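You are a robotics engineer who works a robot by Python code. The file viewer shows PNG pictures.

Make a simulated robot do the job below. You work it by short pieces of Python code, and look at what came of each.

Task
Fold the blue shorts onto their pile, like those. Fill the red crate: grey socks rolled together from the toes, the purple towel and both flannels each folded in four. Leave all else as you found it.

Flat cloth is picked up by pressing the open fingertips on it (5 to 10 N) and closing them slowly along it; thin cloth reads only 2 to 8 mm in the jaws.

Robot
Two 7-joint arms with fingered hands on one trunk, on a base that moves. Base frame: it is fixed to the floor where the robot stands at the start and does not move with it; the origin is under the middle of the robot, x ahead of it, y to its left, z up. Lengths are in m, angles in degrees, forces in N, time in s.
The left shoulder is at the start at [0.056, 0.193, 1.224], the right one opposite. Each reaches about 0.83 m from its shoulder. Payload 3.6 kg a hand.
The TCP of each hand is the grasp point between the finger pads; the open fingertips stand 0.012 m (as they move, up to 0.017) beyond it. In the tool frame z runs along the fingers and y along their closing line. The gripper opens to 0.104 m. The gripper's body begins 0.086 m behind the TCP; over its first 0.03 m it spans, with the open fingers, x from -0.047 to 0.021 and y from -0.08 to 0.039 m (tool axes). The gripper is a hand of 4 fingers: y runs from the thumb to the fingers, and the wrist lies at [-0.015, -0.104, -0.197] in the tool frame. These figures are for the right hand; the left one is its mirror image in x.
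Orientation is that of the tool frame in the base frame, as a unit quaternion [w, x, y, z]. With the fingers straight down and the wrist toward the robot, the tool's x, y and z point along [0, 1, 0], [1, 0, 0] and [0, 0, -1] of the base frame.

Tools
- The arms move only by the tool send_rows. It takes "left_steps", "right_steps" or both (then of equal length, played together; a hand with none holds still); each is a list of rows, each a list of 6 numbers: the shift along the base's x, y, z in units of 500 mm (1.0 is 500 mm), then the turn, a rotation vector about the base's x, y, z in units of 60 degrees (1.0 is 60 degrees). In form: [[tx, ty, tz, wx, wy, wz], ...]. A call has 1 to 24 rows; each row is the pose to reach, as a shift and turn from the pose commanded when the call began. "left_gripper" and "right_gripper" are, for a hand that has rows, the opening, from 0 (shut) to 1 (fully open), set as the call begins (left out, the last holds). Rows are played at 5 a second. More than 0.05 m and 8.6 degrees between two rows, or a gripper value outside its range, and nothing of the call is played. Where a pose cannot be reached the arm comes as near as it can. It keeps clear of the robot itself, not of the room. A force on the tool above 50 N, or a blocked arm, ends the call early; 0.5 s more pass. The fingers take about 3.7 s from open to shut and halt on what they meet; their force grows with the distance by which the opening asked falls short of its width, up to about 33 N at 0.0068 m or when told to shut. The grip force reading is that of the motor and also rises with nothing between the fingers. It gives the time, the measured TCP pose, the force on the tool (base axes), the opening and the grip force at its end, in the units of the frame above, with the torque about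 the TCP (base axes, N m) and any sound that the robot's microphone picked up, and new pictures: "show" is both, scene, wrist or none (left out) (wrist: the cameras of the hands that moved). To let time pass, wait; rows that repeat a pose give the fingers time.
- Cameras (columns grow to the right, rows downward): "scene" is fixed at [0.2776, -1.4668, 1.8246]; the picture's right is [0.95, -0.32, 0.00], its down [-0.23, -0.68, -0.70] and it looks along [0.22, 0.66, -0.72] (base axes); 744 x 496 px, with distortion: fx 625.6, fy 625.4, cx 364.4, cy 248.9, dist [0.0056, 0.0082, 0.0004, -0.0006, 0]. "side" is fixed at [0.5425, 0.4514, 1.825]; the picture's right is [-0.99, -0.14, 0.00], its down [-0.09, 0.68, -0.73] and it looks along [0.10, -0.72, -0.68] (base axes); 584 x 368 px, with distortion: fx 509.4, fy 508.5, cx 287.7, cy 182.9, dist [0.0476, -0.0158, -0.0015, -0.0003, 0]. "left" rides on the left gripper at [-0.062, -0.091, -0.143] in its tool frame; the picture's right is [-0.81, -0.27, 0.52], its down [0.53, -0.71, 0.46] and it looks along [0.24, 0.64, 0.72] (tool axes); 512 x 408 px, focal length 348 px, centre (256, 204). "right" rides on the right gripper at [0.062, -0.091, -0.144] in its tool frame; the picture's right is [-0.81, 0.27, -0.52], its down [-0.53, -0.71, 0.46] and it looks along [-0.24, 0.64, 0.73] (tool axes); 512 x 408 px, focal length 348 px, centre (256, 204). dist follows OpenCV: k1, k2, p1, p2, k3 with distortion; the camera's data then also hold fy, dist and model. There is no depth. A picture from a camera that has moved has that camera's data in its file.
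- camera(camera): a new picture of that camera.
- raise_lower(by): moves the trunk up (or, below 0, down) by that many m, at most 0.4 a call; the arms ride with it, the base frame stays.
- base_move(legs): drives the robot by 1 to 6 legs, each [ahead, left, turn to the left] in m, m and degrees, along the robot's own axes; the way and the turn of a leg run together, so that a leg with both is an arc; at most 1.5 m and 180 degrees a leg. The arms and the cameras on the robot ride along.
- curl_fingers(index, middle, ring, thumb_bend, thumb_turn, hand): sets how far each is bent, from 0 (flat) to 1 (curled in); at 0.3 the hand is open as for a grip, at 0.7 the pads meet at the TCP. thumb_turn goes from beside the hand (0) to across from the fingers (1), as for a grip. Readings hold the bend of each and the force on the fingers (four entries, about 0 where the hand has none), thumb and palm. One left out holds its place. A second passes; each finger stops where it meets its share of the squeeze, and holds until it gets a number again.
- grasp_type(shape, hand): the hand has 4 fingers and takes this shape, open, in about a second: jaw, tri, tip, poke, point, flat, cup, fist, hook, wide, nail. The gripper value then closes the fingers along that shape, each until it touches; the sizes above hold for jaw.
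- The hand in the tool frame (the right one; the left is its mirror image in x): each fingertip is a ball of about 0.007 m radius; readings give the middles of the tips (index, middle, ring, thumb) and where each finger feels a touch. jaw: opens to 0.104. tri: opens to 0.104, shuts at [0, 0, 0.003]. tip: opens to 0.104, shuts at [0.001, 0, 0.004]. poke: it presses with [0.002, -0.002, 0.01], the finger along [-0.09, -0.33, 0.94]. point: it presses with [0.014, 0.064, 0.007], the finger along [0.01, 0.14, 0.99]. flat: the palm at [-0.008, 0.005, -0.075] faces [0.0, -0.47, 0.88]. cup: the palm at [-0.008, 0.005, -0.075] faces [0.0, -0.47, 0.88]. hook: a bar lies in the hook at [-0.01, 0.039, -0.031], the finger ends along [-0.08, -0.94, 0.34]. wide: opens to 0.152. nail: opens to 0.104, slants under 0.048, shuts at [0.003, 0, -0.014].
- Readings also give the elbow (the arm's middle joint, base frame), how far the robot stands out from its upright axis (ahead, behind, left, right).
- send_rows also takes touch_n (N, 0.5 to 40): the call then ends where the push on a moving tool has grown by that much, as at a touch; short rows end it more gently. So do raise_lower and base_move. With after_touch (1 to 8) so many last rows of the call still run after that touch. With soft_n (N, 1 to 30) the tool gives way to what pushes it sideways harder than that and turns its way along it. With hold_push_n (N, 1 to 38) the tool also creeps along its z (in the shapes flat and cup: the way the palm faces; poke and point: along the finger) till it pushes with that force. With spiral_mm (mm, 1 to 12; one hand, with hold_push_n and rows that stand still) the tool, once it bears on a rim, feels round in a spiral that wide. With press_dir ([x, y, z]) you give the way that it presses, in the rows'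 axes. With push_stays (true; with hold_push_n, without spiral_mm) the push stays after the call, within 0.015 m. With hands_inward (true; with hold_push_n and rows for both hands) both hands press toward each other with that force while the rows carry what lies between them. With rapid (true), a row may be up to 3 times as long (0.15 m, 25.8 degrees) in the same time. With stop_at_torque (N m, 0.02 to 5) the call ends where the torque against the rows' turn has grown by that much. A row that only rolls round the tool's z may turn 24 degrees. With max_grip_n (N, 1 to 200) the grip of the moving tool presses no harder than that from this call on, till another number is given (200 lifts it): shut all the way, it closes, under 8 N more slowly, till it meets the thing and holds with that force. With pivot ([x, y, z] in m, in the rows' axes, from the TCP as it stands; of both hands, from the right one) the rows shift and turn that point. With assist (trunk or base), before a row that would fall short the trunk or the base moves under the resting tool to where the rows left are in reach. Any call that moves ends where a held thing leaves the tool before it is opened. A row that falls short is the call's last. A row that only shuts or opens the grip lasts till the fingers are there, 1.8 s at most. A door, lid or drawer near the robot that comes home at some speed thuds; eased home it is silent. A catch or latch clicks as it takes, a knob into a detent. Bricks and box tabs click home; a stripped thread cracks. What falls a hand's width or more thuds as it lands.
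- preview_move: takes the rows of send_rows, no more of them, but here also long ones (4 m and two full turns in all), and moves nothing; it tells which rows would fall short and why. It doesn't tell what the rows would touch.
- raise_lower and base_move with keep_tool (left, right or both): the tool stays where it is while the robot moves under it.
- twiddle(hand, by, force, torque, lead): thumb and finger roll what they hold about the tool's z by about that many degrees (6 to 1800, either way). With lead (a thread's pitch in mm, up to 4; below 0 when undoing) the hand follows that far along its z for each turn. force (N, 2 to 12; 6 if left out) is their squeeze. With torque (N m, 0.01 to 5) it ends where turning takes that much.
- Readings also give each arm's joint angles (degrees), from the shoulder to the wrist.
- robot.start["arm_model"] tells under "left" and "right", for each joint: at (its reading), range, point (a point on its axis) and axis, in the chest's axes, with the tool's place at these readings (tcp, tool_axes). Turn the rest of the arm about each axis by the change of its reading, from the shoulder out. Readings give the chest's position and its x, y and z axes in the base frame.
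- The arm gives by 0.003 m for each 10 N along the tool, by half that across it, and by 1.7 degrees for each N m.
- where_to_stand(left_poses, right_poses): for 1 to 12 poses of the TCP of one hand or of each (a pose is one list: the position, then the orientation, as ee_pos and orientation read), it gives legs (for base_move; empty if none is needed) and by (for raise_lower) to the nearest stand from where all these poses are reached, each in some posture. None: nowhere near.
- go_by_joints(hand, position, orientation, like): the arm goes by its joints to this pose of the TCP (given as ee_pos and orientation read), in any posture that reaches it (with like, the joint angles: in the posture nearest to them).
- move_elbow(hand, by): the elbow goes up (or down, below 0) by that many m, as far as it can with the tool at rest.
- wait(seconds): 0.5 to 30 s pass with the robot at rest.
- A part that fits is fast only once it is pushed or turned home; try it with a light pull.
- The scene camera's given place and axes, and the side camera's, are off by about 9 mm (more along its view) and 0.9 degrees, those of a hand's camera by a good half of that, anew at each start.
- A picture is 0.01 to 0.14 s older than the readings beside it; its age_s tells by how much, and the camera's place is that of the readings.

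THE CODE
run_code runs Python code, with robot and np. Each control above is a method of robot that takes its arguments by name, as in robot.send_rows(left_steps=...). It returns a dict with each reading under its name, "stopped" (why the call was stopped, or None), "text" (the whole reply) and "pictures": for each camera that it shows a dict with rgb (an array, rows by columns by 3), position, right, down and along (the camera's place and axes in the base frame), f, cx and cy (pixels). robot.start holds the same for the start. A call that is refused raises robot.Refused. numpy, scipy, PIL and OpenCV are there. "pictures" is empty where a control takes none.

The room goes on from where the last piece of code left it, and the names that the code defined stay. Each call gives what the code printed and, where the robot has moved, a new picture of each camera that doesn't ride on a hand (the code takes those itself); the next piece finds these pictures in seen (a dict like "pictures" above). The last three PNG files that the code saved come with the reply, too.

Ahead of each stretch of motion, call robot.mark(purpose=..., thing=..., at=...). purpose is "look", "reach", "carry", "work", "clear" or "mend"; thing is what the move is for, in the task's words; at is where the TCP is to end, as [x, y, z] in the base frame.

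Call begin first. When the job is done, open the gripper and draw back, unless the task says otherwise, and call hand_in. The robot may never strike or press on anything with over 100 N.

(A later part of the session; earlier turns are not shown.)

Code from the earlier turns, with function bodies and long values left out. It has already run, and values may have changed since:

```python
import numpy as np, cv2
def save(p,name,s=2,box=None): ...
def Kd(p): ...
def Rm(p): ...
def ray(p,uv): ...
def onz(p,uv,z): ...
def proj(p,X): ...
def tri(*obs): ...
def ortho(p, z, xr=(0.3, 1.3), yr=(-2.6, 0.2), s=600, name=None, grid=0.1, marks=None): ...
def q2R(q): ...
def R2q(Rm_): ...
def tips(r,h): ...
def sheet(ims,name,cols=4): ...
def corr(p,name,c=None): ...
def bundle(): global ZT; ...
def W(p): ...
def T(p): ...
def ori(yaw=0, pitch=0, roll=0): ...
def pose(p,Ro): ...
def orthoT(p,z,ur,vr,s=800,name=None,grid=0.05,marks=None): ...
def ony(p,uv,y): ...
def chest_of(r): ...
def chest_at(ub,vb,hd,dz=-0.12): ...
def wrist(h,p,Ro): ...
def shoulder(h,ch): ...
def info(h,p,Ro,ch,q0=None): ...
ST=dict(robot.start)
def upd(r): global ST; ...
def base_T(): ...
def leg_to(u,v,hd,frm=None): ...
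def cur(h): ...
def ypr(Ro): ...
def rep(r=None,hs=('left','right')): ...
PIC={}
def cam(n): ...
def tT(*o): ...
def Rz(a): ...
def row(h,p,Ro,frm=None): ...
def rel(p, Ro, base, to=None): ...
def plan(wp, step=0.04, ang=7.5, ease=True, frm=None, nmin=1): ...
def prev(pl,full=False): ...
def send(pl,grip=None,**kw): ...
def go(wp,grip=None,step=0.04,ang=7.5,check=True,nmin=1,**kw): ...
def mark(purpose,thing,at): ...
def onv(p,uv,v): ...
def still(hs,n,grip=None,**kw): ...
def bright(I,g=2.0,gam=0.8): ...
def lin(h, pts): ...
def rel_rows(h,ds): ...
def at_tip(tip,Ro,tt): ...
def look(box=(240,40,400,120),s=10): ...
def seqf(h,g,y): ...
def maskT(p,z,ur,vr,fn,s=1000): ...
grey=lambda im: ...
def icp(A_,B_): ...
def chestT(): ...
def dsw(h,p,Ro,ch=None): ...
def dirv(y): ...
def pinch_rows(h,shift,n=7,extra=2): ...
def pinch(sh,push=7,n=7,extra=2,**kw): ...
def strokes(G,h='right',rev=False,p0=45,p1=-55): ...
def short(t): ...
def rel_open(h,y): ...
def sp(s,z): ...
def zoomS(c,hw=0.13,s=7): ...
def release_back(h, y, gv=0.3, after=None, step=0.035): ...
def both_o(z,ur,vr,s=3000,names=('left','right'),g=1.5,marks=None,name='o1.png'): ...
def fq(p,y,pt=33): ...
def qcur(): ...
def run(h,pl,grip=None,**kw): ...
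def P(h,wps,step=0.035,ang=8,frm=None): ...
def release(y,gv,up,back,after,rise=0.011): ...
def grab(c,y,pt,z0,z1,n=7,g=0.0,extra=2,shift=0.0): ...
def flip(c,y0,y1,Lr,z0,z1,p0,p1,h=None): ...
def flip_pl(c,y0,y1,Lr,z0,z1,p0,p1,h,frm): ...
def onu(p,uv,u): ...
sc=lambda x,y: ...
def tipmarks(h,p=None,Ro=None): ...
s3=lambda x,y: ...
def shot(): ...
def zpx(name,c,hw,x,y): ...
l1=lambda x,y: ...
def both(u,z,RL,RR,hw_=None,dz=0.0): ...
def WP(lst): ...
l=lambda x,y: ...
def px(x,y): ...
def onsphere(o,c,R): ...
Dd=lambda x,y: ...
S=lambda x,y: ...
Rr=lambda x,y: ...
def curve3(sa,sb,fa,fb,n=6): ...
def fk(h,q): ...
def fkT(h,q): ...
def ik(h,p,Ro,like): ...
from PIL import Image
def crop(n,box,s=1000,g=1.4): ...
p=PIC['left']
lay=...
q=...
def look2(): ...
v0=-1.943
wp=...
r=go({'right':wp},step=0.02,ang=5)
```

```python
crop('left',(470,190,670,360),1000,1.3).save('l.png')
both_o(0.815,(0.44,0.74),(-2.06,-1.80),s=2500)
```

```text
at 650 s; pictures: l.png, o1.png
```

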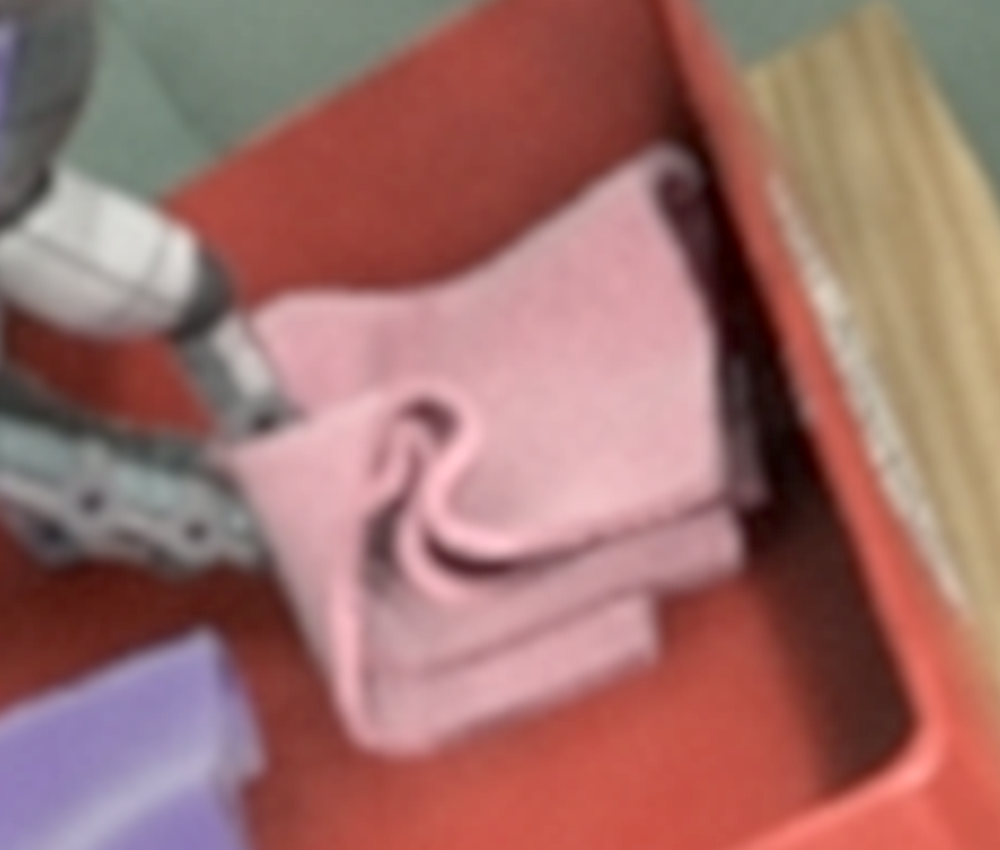

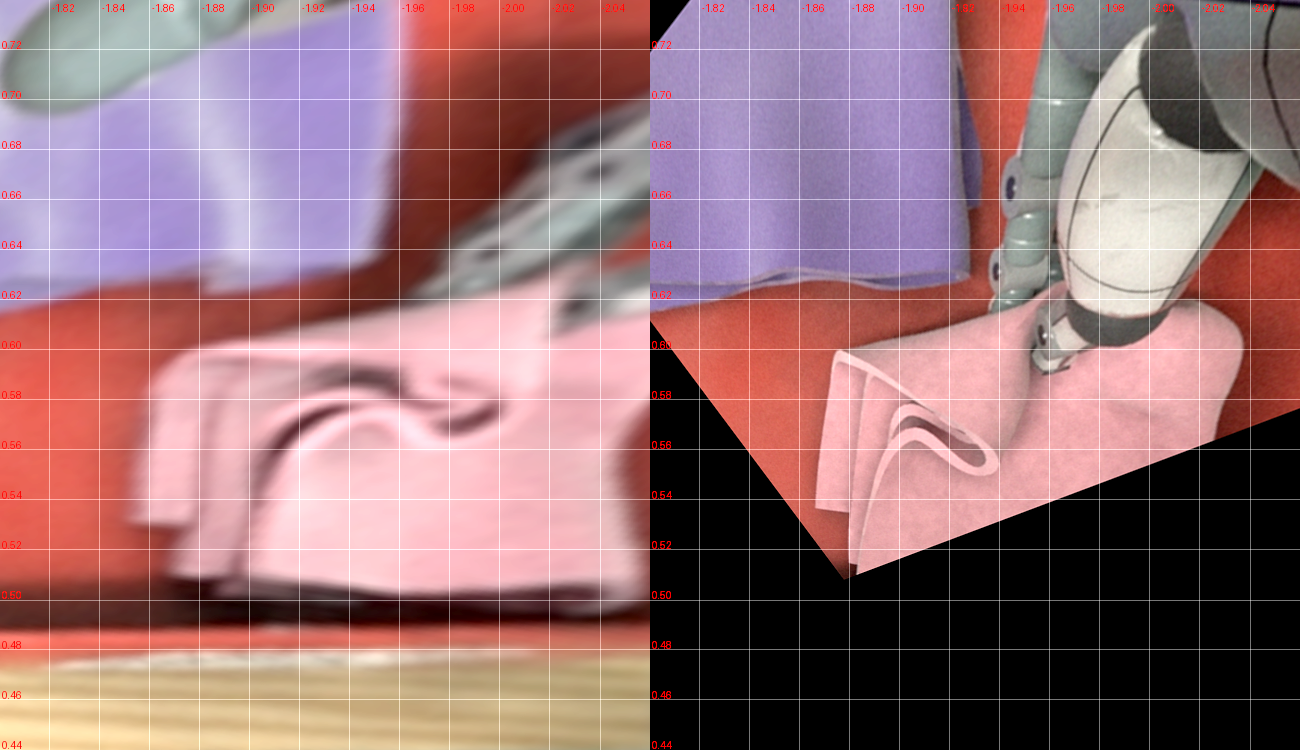

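```python
p0,_=cur('right')
mark('clear','pink flannel',p0+[0.02,0.0,0.09])
seq=((0,.001,-14),(.001,.002,-14),(.003,.003,-13),(.007,.005,-12),(.014,.008,-10),(.024,.013,-7),(.032,.024,-4),(.034,.04,-1),(.03,.06,2),(.024,.08,3),(.02,.09,3))
pl=[(p0+[a,0,b],ori(0,c,0)) for a,b,c in seq]
r=run('right',pl,grip=0.35)
look2()
both_o(0.815,(0.44,0.74),(-2.06,-1.80),s=2500)
```

```text
right p [ 0.6305 -1.9427  0.9263] ypr [-0.3  3.1  0.2] F [-0.4, 0.3, 0.2] w 0.0372 gf 0.1 ff [0.1, 0.0, 0.1, 0.0, 0.1, 0.0] q [88, 43, -41, 78, 50, -70, 17] elb [ 0.24 -2.01  1.04]
base [-0.023 -1.609 -4.15 ] t 652.9
at 653 s; pictures: scene, side, r.png, l.png, o1.png
```

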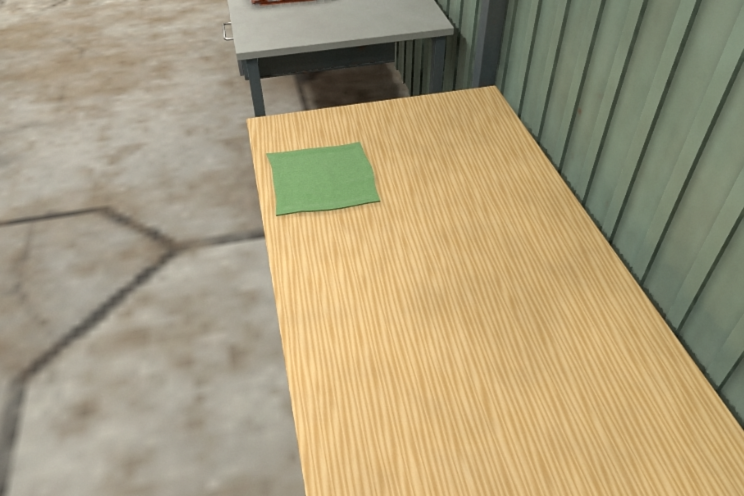

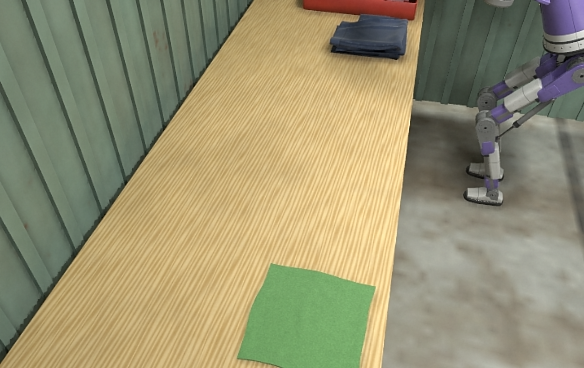

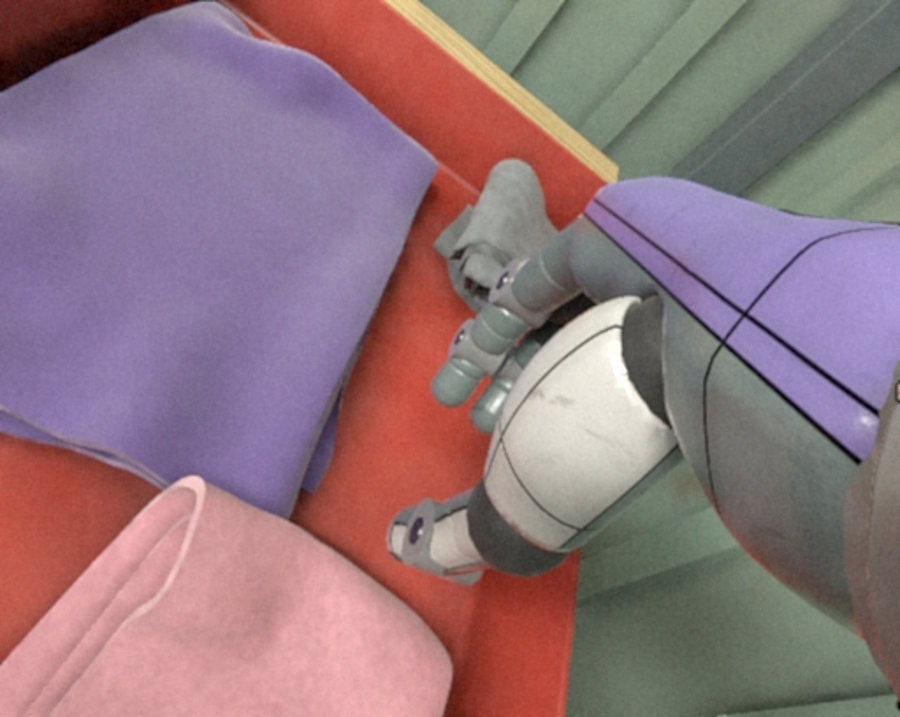

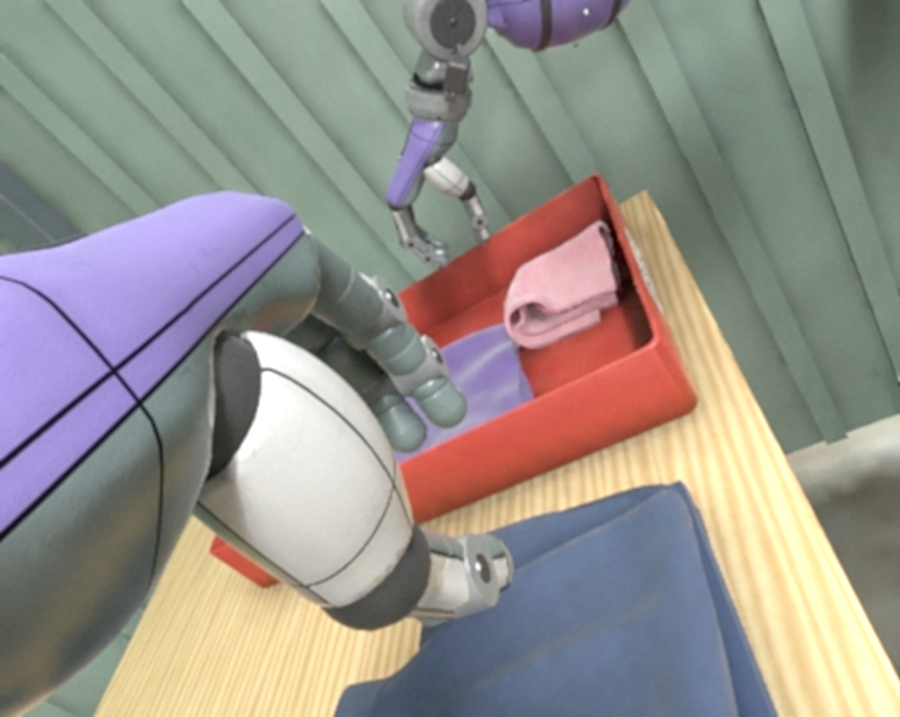

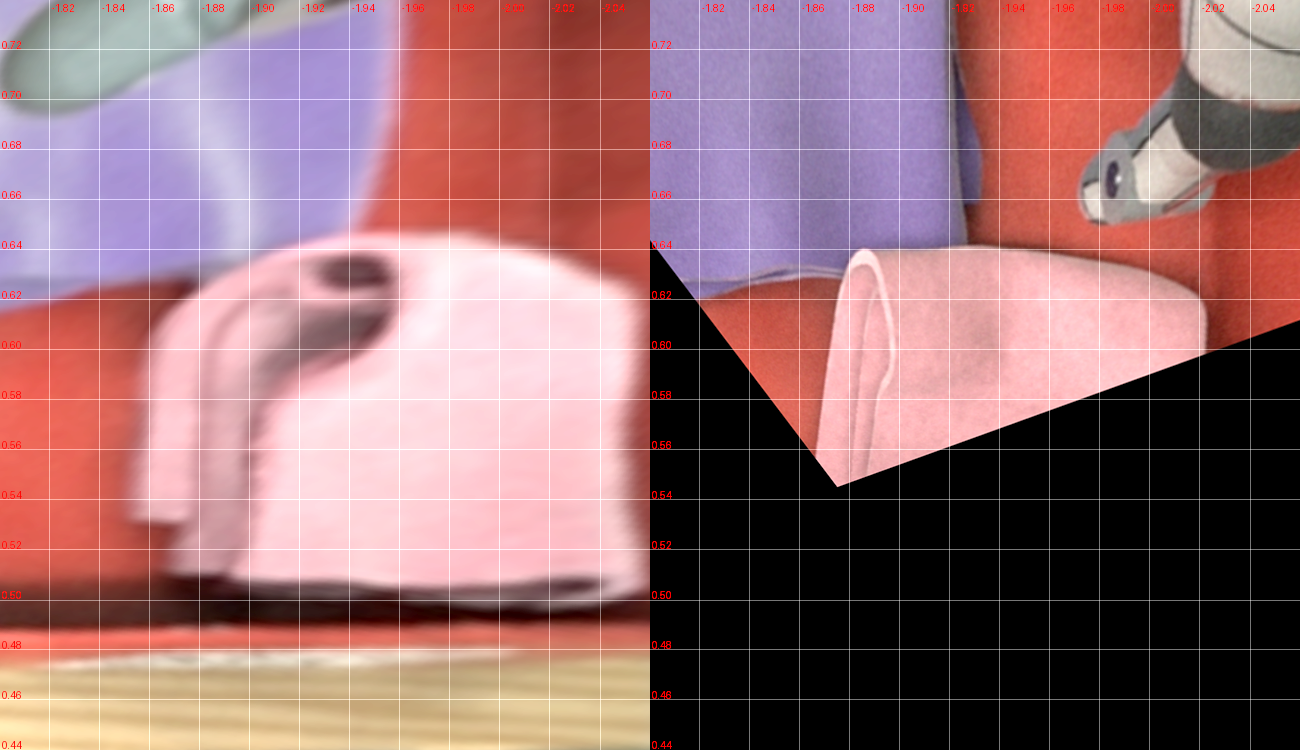

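```python
crop('left',(480,200,660,370),1000,1.2).save('l.png')
crop('right',(0,440,480,717),1200,1.2).save('r.png')
```

```text
at 653 s; pictures: l.png, r.png
```

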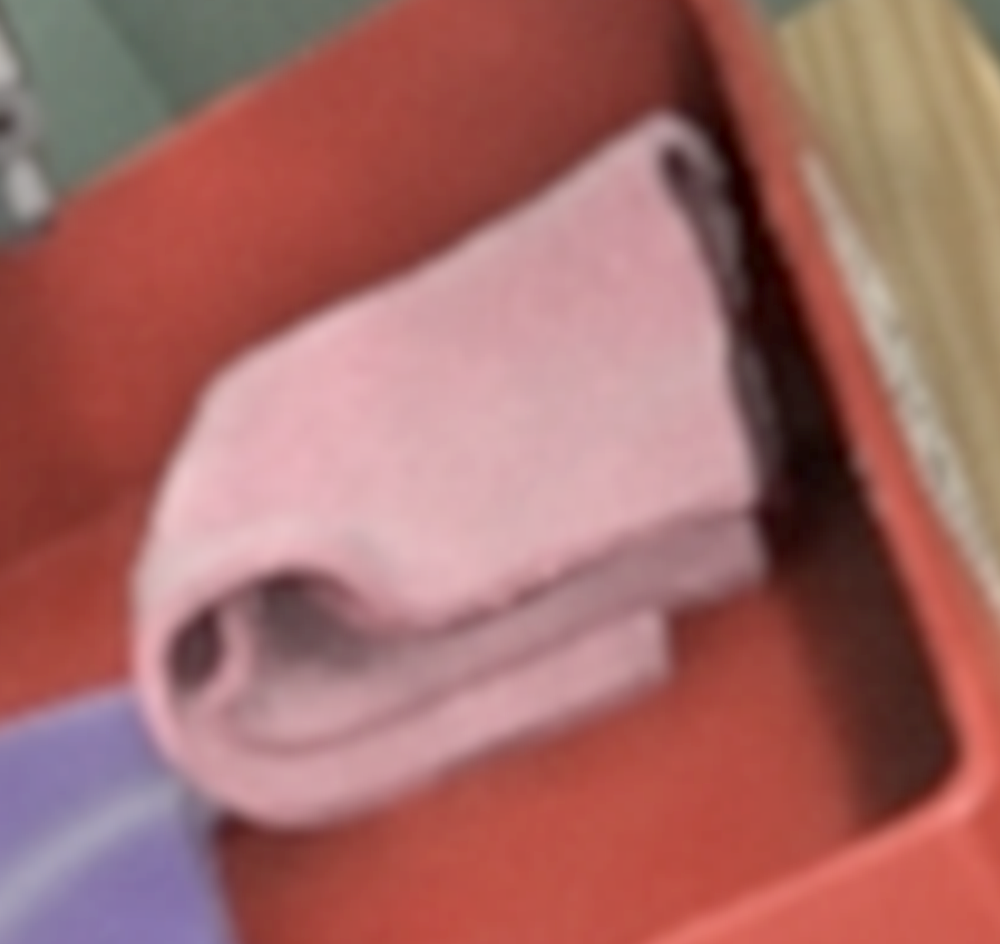

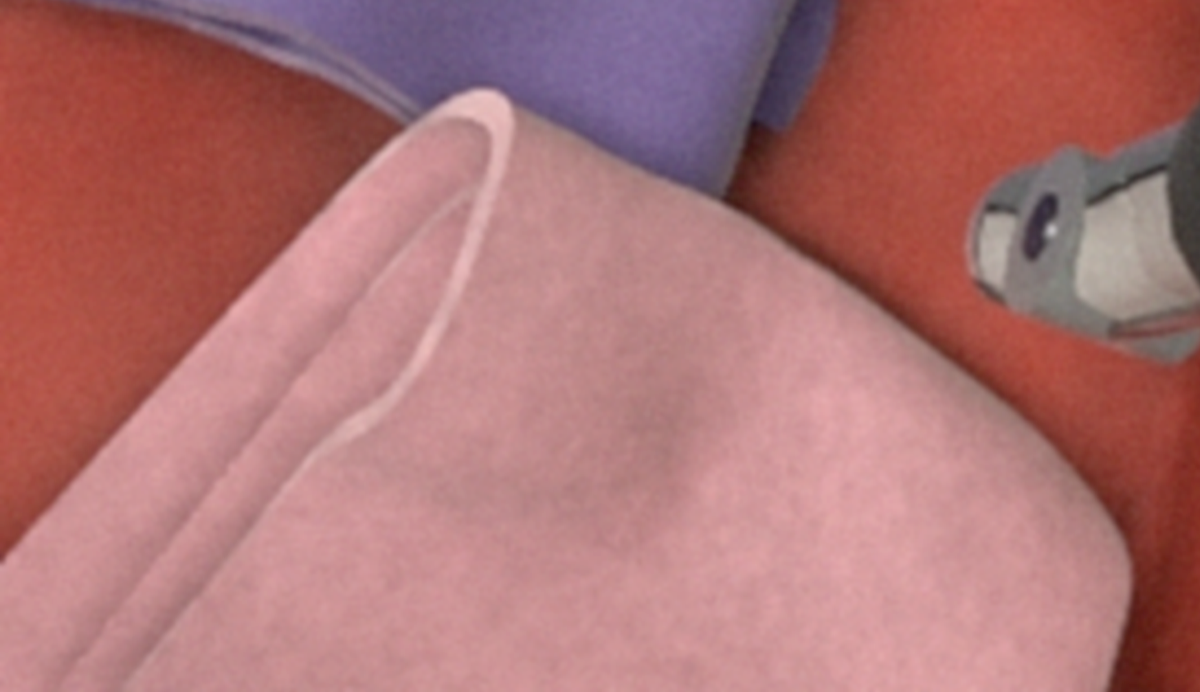

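```python
p=PIC['left']; pr=PIC['right']
L=lambda x,y: px(480+x*0.18,200+y*0.18)
Rr=lambda x,y: px(x*0.4,440+y*0.4)
print('front tip',tT((p,L(140,660)),(pr,Rr(490,92))))
print('foot',tT((p,L(400,622)),(pr,Rr(320,452))))
print('top',tT((p,L(280,562)),(pr,Rr(455,290))))
for nm,(x,y) in dict(top=(280,555),front=(138,650),foot=(400,620),bot=(300,825),c1=(668,680),c2=(768,570),c3=(755,505)).items():
    print(nm,[onv(p,L(x,y),vv).round(3).tolist() for vv in (-1.86,-1.875)])
```

```text
front tip (array([ 0.6222, -1.8845,  0.8515]), [[-0.3, 0.1], [-0.5, 0.9]])
foot (array([ 0.5784, -1.8918,  0.8274]), [[-0.5, 0.2], [-0.9, 1.8]])
top (array([ 0.5938, -1.8947,  0.8509]), [[-1.7, 0.5], [-2.9, 5.8]])
top [[0.58, -1.86, 0.871], [0.584, -1.875, 0.862]]
front [[0.612, -1.86, 0.867], [0.617, -1.875, 0.859]]
foot [[0.569, -1.86, 0.847], [0.573, -1.875, 0.838]]
bot [[0.608, -1.86, 0.817], [0.613, -1.875, 0.807]]
c1 [[0.534, -1.86, 0.809], [0.537, -1.875, 0.799]]
c2 [[0.509, -1.86, 0.82], [0.511, -1.875, 0.811]]
c3 [[0.504, -1.86, 0.834], [0.507, -1.875, 0.824]]
at 653 s; pictures: none, as the robot has not moved
```

```python
mark('work','pink flannel',(0.588,-1.90,0.843))
wp=[((0.585,-1.91,0.905),ori(0,-8,0)),((0.572,-1.90,0.872),ori(0,-12,0))]
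pl=plan({'right':wp},step=0.025,ang=5)['right']
pl+= [(np.array(a),ori(0,-12,0)) for a in [(0.576,-1.90,0.862),(0.581,-1.90,0.853),(0.585,-1.90,0.847),(0.588,-1.90,0.843)]]
r=run('right',pl)
look2()
crop('left',(480,200,660,370),1000,1.2).save('l.png')
```

```text
right p [ 0.5884 -1.8998  0.8428] ypr [  0. -12.   0.] F [-0.8, 0.5, 0.7] w 0.037 gf 0.1 ff [0.0, 0.1, 0.0, 0.0, 0.0, 0.1] q [85, 37, -46, 76, 50, -78, 20] elb [ 0.25 -1.99  1.01]
base [-0.023 -1.609 -4.15 ] t 655.0
at 655 s; pictures: scene, side, r.png, l.png
```

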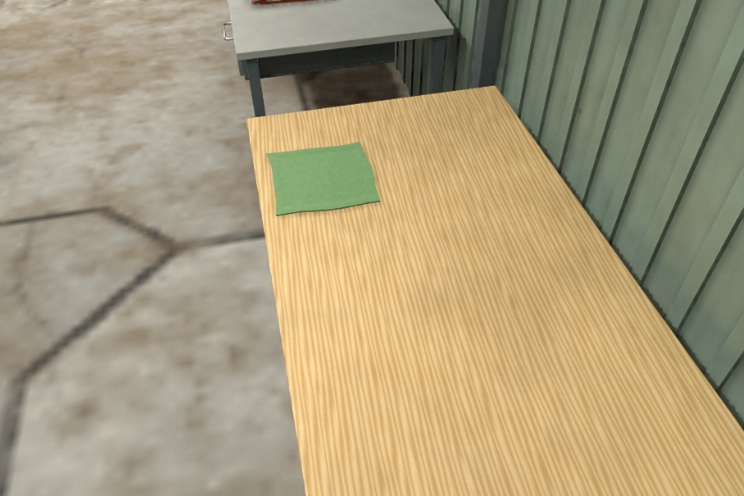

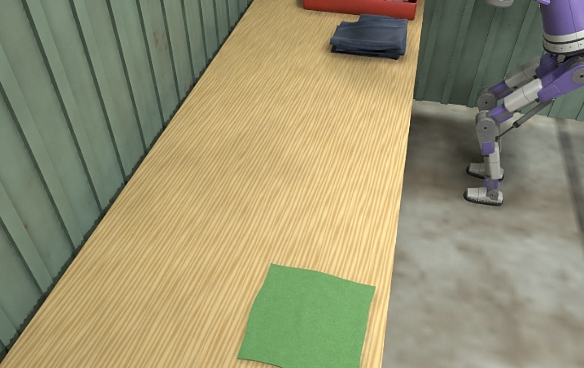

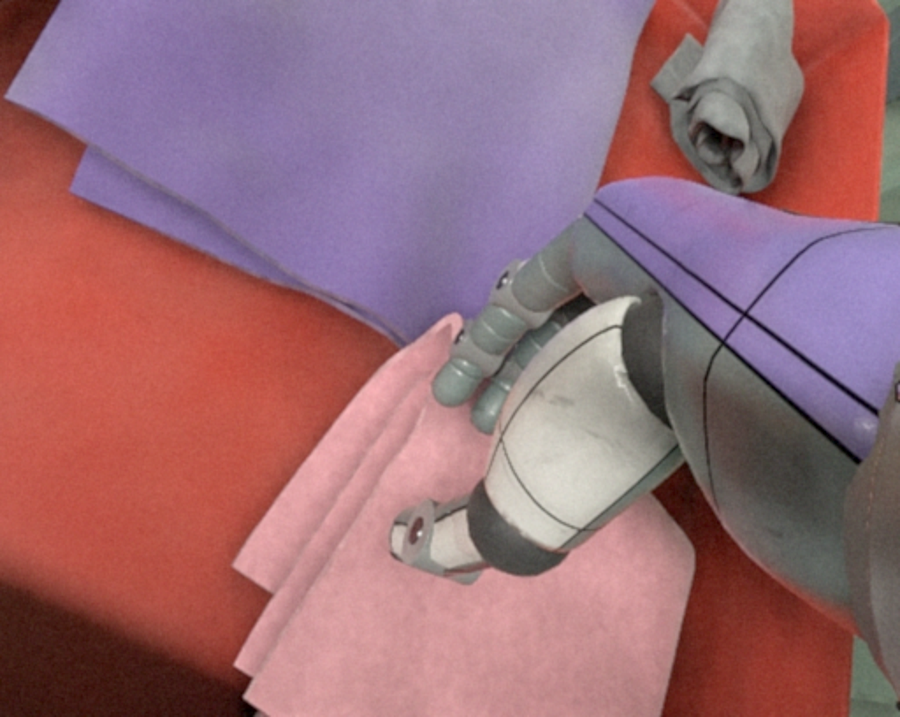

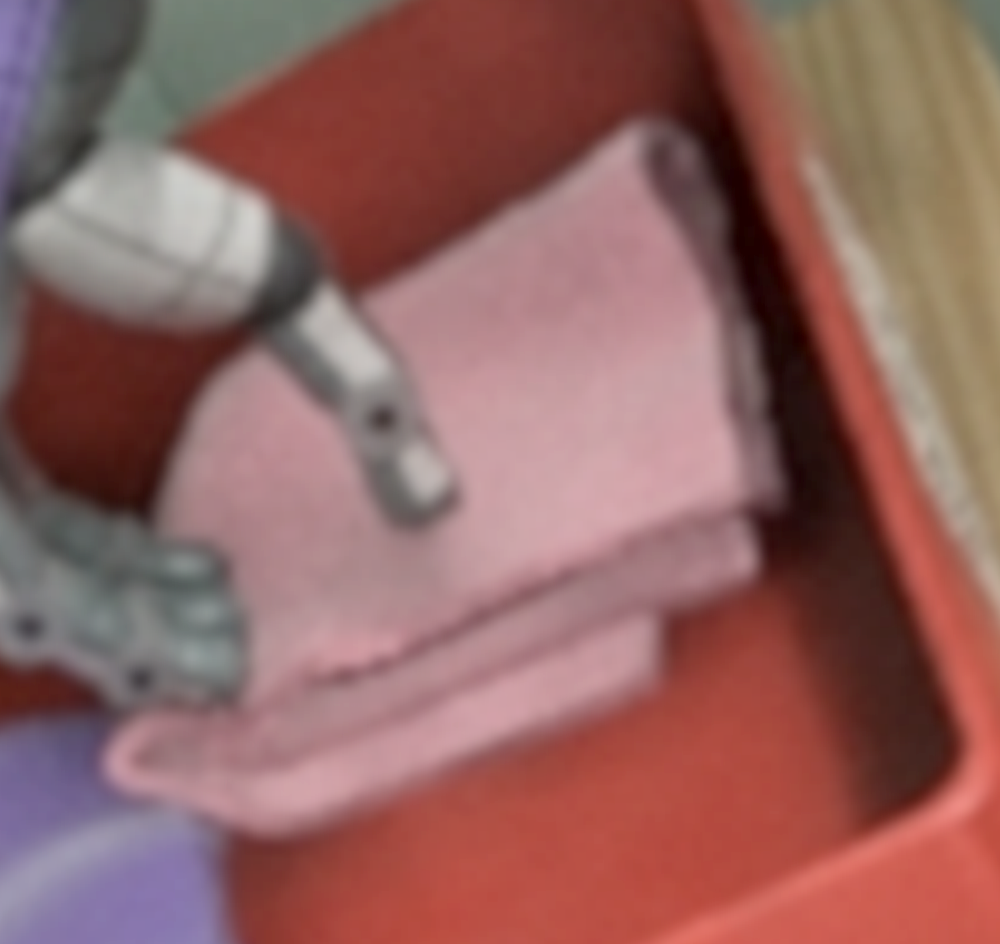

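```python
cam('scene');cam('side')
both_o(0.805,(0.40,0.80),(-0.34,0.08),s=2000,names=('scene','side'),g=1.0)
def green_mask(p):
    a=p['rgb'].astype(int); return ((a[...,1]-a[...,0])>25)&((a[...,1]-a[...,2])>35)
for n in ('scene','side'):
    p=PIC[n]; m=green_mask(p).astype(np.uint8)
    cs,_=cv2.findContours(m,cv2.RETR_EXTERNAL,cv2.CHAIN_APPROX_NONE); c=max(cs,key=cv2.contourArea)[:,0,:].astype(float)
    P=T(onz(p,c,0.805))
    print(n,[P[np.argmax(P[:,:2]@np.array(d))][:2].round(3).tolist() for d in [(-1,1),(-1,-1),(1,-1),(1,1)]])
```

```text
scene [[0.475, -0.001], [0.467, -0.249], [0.72, -0.254], [0.723, -0.013]]
side [[0.475, -0.04], [0.466, -0.249], [0.72, -0.258], [0.726, -0.003]]
at 655 s; pictures: o1.png
```

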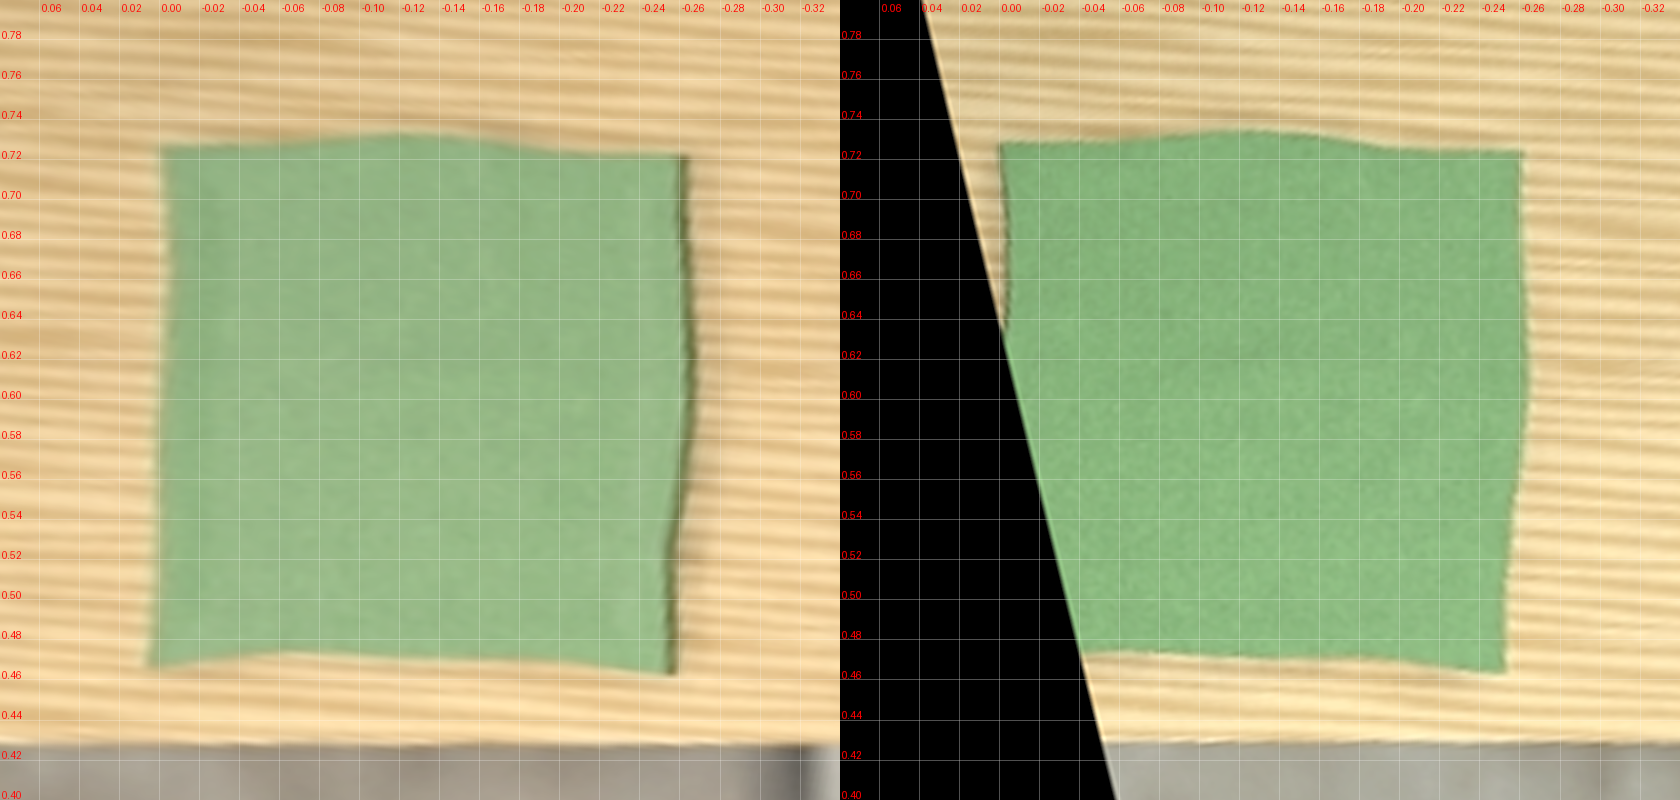

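```python
um=0.598; vL=-0.039; vR=-0.224
def foldpath(base):
    out={'left':[],'right':[]}
    seq=[(um,0.96,1.5),(um,0.82,1.5),(um+0.003,0.925,0),(um+0.02,0.908,0),(um+0.055,0.897,-1),(um+0.095,0.877,-5),(um+0.13,0.85,-11),(um+0.152,0.825,-16),(um+0.186,0.869,-1),(um+0.178,0.893,3)]
    for u,z,pt in seq:
        out['left'].append(rel((u,vL,z),ori(-1,pt,-5.5),base)); out['right'].append(rel((u,vR,z),ori(-1,pt,4),base))
    return out
for base in [(0.08,-0.131,0),(0.10,-0.15,0),(0.12,-0.16,0)]:
    fp=foldpath(base)
    pl=plan({h:fp[h] for h in fp},step=0.05,ang=9)
    print(base,[round(dsw('left',*a),2) for a in fp['left']],[round(dsw('right',*a),2) for a in fp['right']]); print(prev(pl))
```

```text
(0.08, -0.131, 0) [np.float64(0.34), np.float64(0.37), np.float64(0.35), np.float64(0.37), np.float64(0.41), np.float64(0.46), np.float64(0.52), np.float64(0.57), np.float64(0.54), np.float64(0.52)] [np.float64(0.34), np.float64(0.37), np.float64(0.35), np.float64(0.37), np.float64(0.41), np.float64(0.46), np.float64(0.52), np.float64(0.56), np.float64(0.54), np.float64(0.52)]
left hand would fall short: row 17, 18, 19, 20, 21 (row 17: joint 1, 2 at its end (1 is at the shoulder); short by 0.012 m and 1.0 degrees; another posture of the arm reaches the last pose; with assist the robot looks for a place from which the rows are in reach)
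(0.1, -0.15, 0) [np.float64(0.32), np.float64(0.35), np.float64(0.33), np.float64(0.35), np.float64(0.39), np.float64(0.44), np.float64(0.5), np.float64(0.54), np.float64(0.52), np.float64(0.5)] [np.float64(0.33), np.float64(0.35), np.float64(0.33), np.float64(0.35), np.float64(0.39), np.float64(0.45), np.float64(0.5), np.float64(0.55), np.float64(0.52), np.float64(0.5)]
left hand would fall short: row 18, 19, 20, 21 (row 18: joint 1, 2 at its end (1 is at the shoulder); short by 0.03 m and 4.0 degrees; another posture of the arm reaches the last pose; with assist the robot looks for a place from which the rows are in reach)
(0.12, -0.16, 0) [np.float64(0.3), np.float64(0.33), np.float64(0.31), np.float64(0.33), np.float64(0.37), np.float64(0.42), np.float64(0.48), np.float64(0.52), np.float64(0.5), np.float64(0.48)] [np.float64(0.31), np.float64(0.34), np.float64(0.32), np.float64(0.34), np.float64(0.37), np.float64(0.43), np.float64(0.49), np.float64(0.53), np.float64(0.5), np.float64(0.48)]
left hand would fall short: row 18, 19, 20 (row 18: joint 1, 2 at its end (1 is at the shoulder); short by 0.007 m and 1.0 degrees; another posture of the arm reaches the last pose; with assist the robot looks for a place from which the rows are in reach)
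at 655 s; pictures: scene, side
```

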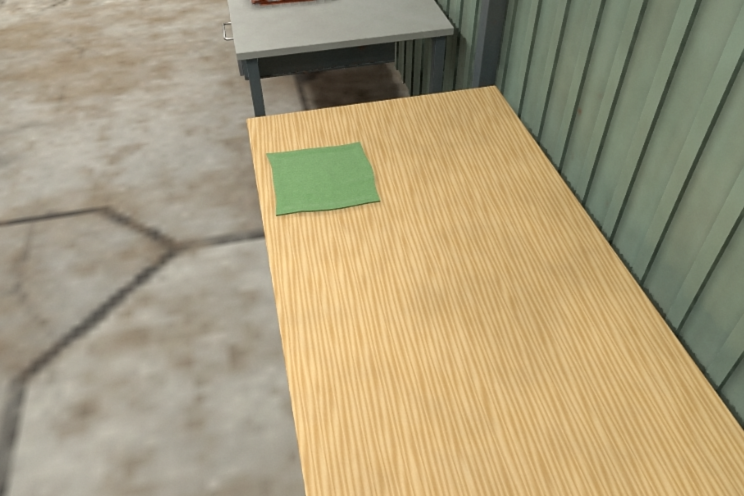

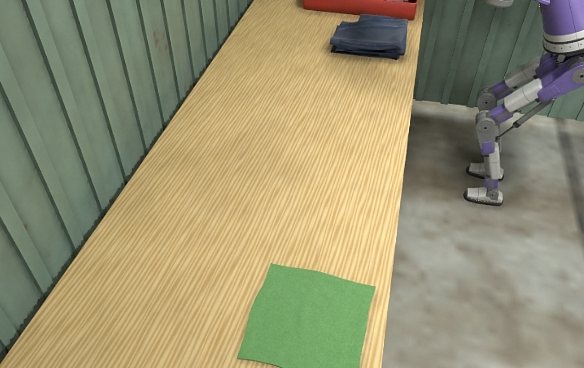

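```python
def foldpath(base,rl=-5.5,rr=4):
    out={'left':[],'right':[]}
    seq=[(um,0.96,1.5),(um,0.82,1.5),(um+0.003,0.925,0),(um+0.02,0.908,0),(um+0.055,0.897,-1),(um+0.095,0.877,-5),(um+0.13,0.85,-11),(um+0.152,0.825,-16),(um+0.186,0.869,-1),(um+0.178,0.893,3)]
    for u,z,pt in seq:
        out['left'].append(rel((u,vL,z),ori(-1,pt,rl),base)); out['right'].append(rel((u,vR,z),ori(-1,pt,rr),base))
    return out
for base in [(0.10,-0.19,0),(0.12,-0.19,0),(0.10,-0.22,0),(0.12,-0.22,0),(0.11,-0.15,-6),(0.11,-0.19,-5)]:
  for rl in (-5.5,):
    fp=foldpath(base,rl)
    pl=plan({h:fp[h] for h in fp},step=0.05,ang=9)
    print(base,rl,prev(pl)[:150])
```

```text
(0.1, -0.19, 0) -5.5 left hand would fall short: row 18, 19, 20 (row 18: joint 1, 2 at its end (1 is at the shoulder); short by 0.004 m and 1.0 degrees; another posture of
(0.12, -0.19, 0) -5.5 every row is in reach
(0.1, -0.22, 0) -5.5 every row is in reach
(0.12, -0.22, 0) -5.5 every row is in reach
(0.11, -0.15, -6) -5.5 every row is in reach
(0.11, -0.19, -5) -5.5 every row is in reach
at 655 s; pictures: scene, side
```

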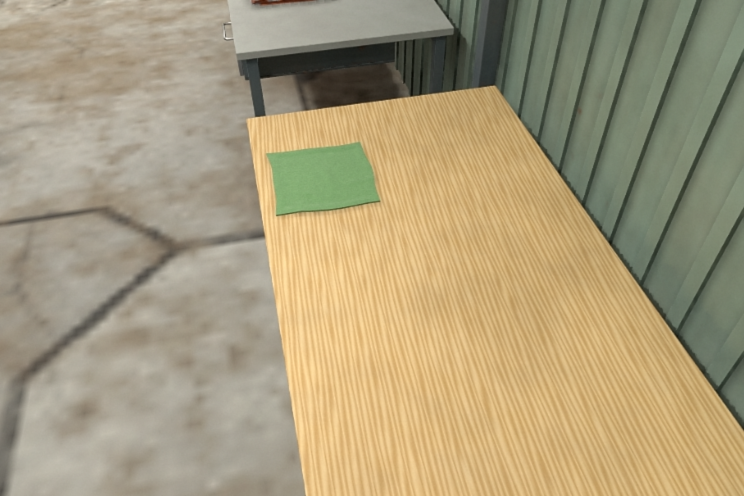

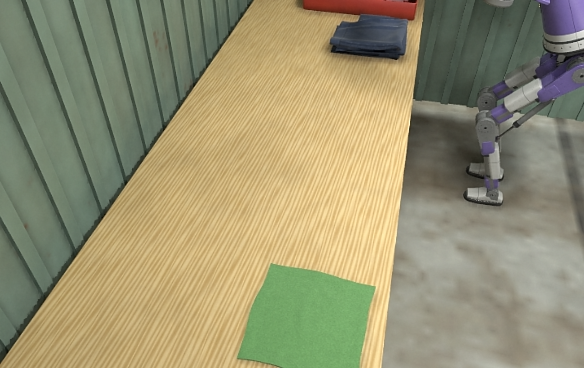

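```python
mark('clear','pink flannel',(0.575,-1.87,0.94))
r=go({'right':[((0.588,-1.90,0.87),ori(0,-10,0)),((0.575,-1.87,0.94),ori(0,-4,1))]},step=0.03)
look2()
crop('left',(480,200,660,370),1000,1.2).save('l.png')
both_o(0.82,(0.44,0.74),(-2.06,-1.80),s=2500)
```

```text
right p [ 0.5752 -1.8707  0.9397] ypr [ 0. -4.  1.] F [-0.3, 0.4, 0.1] w 0.037 gf 0.0 ff [0.1, 0.0, 0.0, 0.0, 0.0, 0.1] q [88, 42, -43, 93, 50, -85, 30] elb [ 0.24 -2.01  1.04]
base [-0.023 -1.609 -4.15 ] t 656.4
at 656 s; pictures: scene, side, r.png, l.png, o1.png
```

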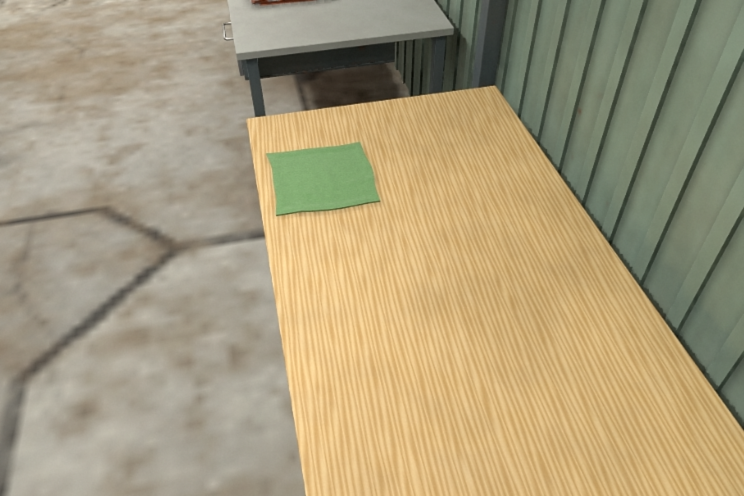

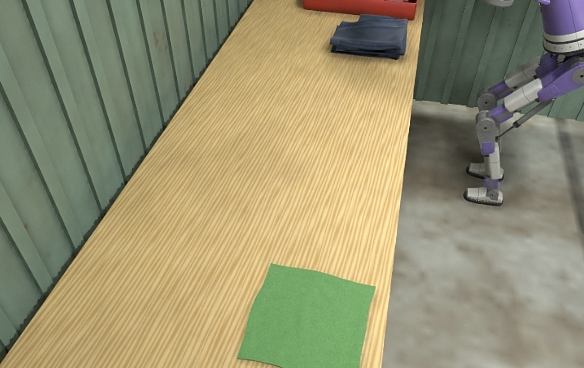

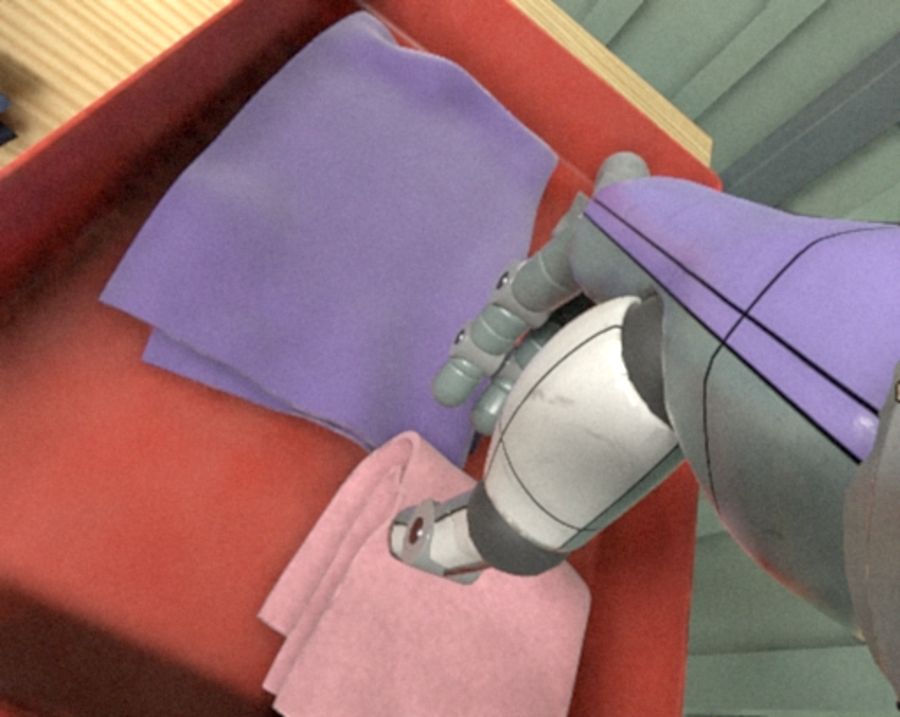

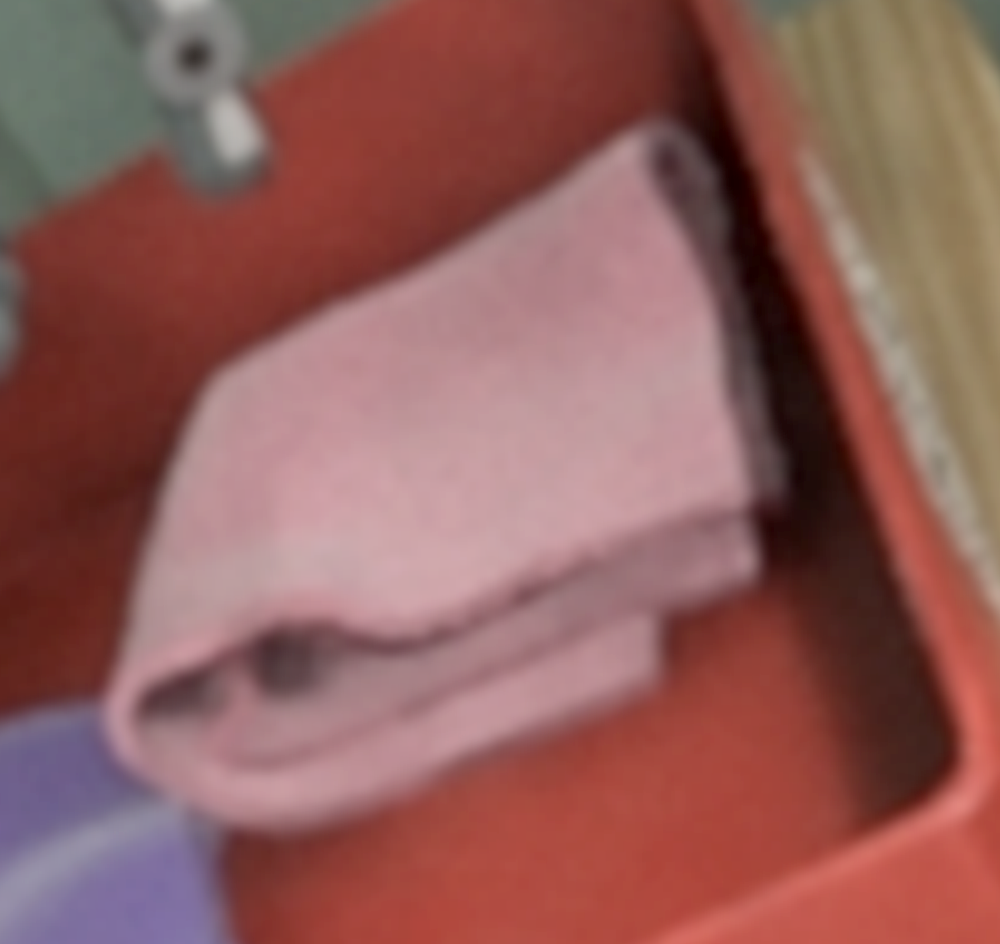

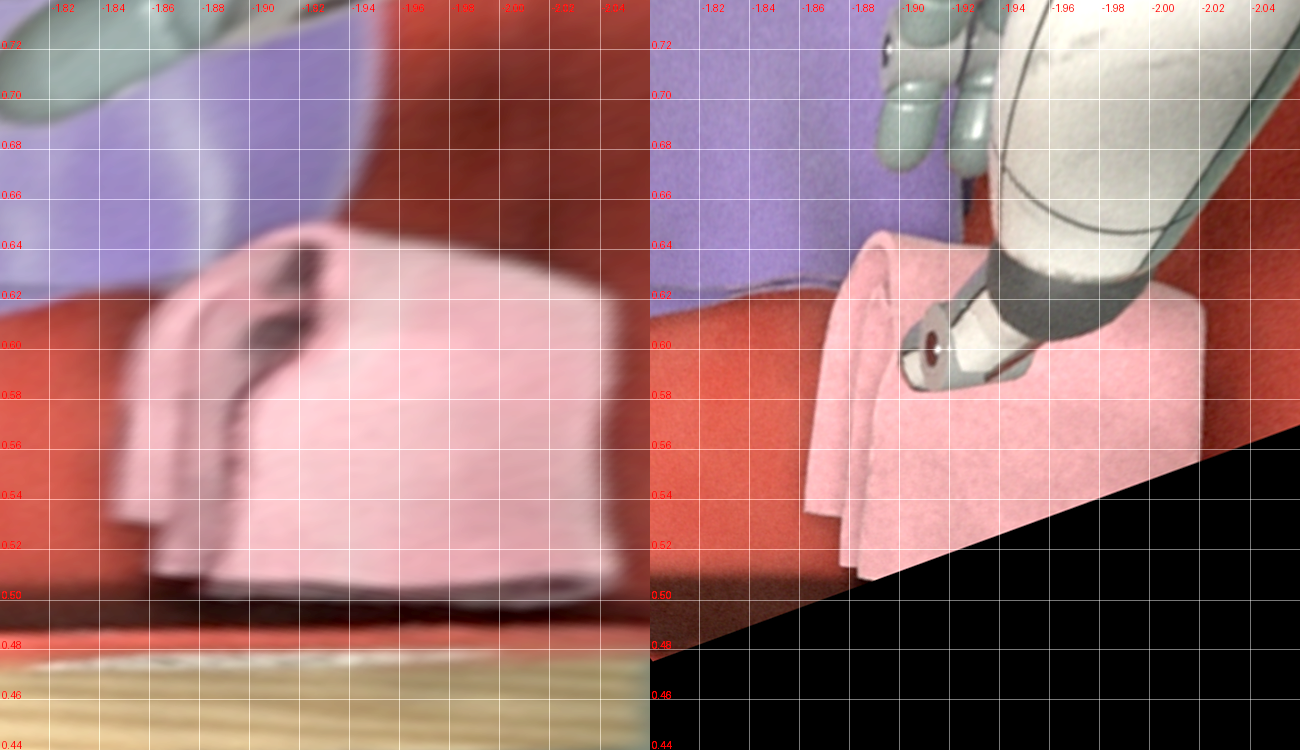

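```python
B=(0.11,-0.19,-4.15)
hl=rel((um,vL,0.965),ori(-1,1.8,-5.5),B); hr=rel((um,vR,0.965),ori(-1,1.1,4),B)
print(hl[0],hr[0])
mark('reach','green flannel',(um,vR,0.82))
pl=plan({'left':[hl],'right':[hr]},step=0.04,ang=8)
q=np.array(ST['right_joint angles'])
for p_,R_ in pl['right'][::2]+[pl['right'][-1]]:
    q=ik('right',p_,R_,q); print(fkT('right',q)[2][3].round(2),end=' ')
t=prev(pl); print(t); assert 'every row' in t
r=send(pl,grip={'left':0.55,'right':0.55}); rep(r)
assert not r['stopped']
r=upd(robot.base_move(legs=[leg_to(*B)])); rep(r)
print([l for l in r['text'].split('\n') if 'lean' in l or 'stands' in l or 'stop' in l])
look2()
both_o(0.805,(0.42,0.78),(-0.32,0.06),s=2000,g=1.2)
```

```text
[ 0.4653 -1.4585  0.965 ] [ 0.4653 -1.6435  0.965 ]
[ 0.25 -2.01  1.04] [ 0.25 -2.    1.03] [ 0.26 -1.99  1.02] [ 0.27 -1.96  1.01] [ 0.29 -1.94  1.01] [ 0.3  -1.91  1.01] [ 0.3  -1.91  1.01] every row is in reach
left p [ 0.4653 -1.459   0.9658] ypr [-0.8  2.  -5.4] F [0.1, 0.2, 0.3] w 0.0563 gf 0.1 ff [0.1, 0.0, 0.1, 0.0, 0.0, 0.0] q [-34, 117, 62, 134, 57, -65, 85] elb [ 0.24 -1.17  1.21]
right p [ 0.4646 -1.6434  0.9654] ypr [-0.9  1.   4.1] F [-0.5, 0.2, 0.3] w 0.0549 gf 0.2 ff [0.0, 0.0, 0.1, 0.1, 0.0, 0.1] q [93, 24, -59, 121, 38, -106, 71] elb [ 0.3  -1.92  1.03]
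base [-0.023 -1.609 -4.15 ] t 659.6 
left p [ 0.5725 -0.0756  0.9654] ypr [ 0.3  1.9 -5.4] F [-0.1, 0.3, 0.3] w 0.0563 gf 0.1 ff [0.0, 0.1, 0.1, 0.0, 0.0, 0.0] q [-34, 118, 62, 134, 57, -65, 85] elb [0.34 0.21 1.21]
right p [ 0.5756 -0.2597  0.9653] ypr [0.3 1.  4. ] F [-0.3, 0.4, 0.4] w 0.0549 gf 0.1 ff [0.0, 0.1, 0.0, 0.0, 0.0, 0.0] q [93, 24, -59, 121, 38, -106, 71] elb [ 0.42 -0.54  1.03]
base [ 0.086 -0.229 -2.85 ] t 671.8 
['stands out: [0.56, 0.26, 0.53, 0.36]', 'stops so far: 2']
at 672 s; pictures: scene, side, r.png, l.png, o1.png
```

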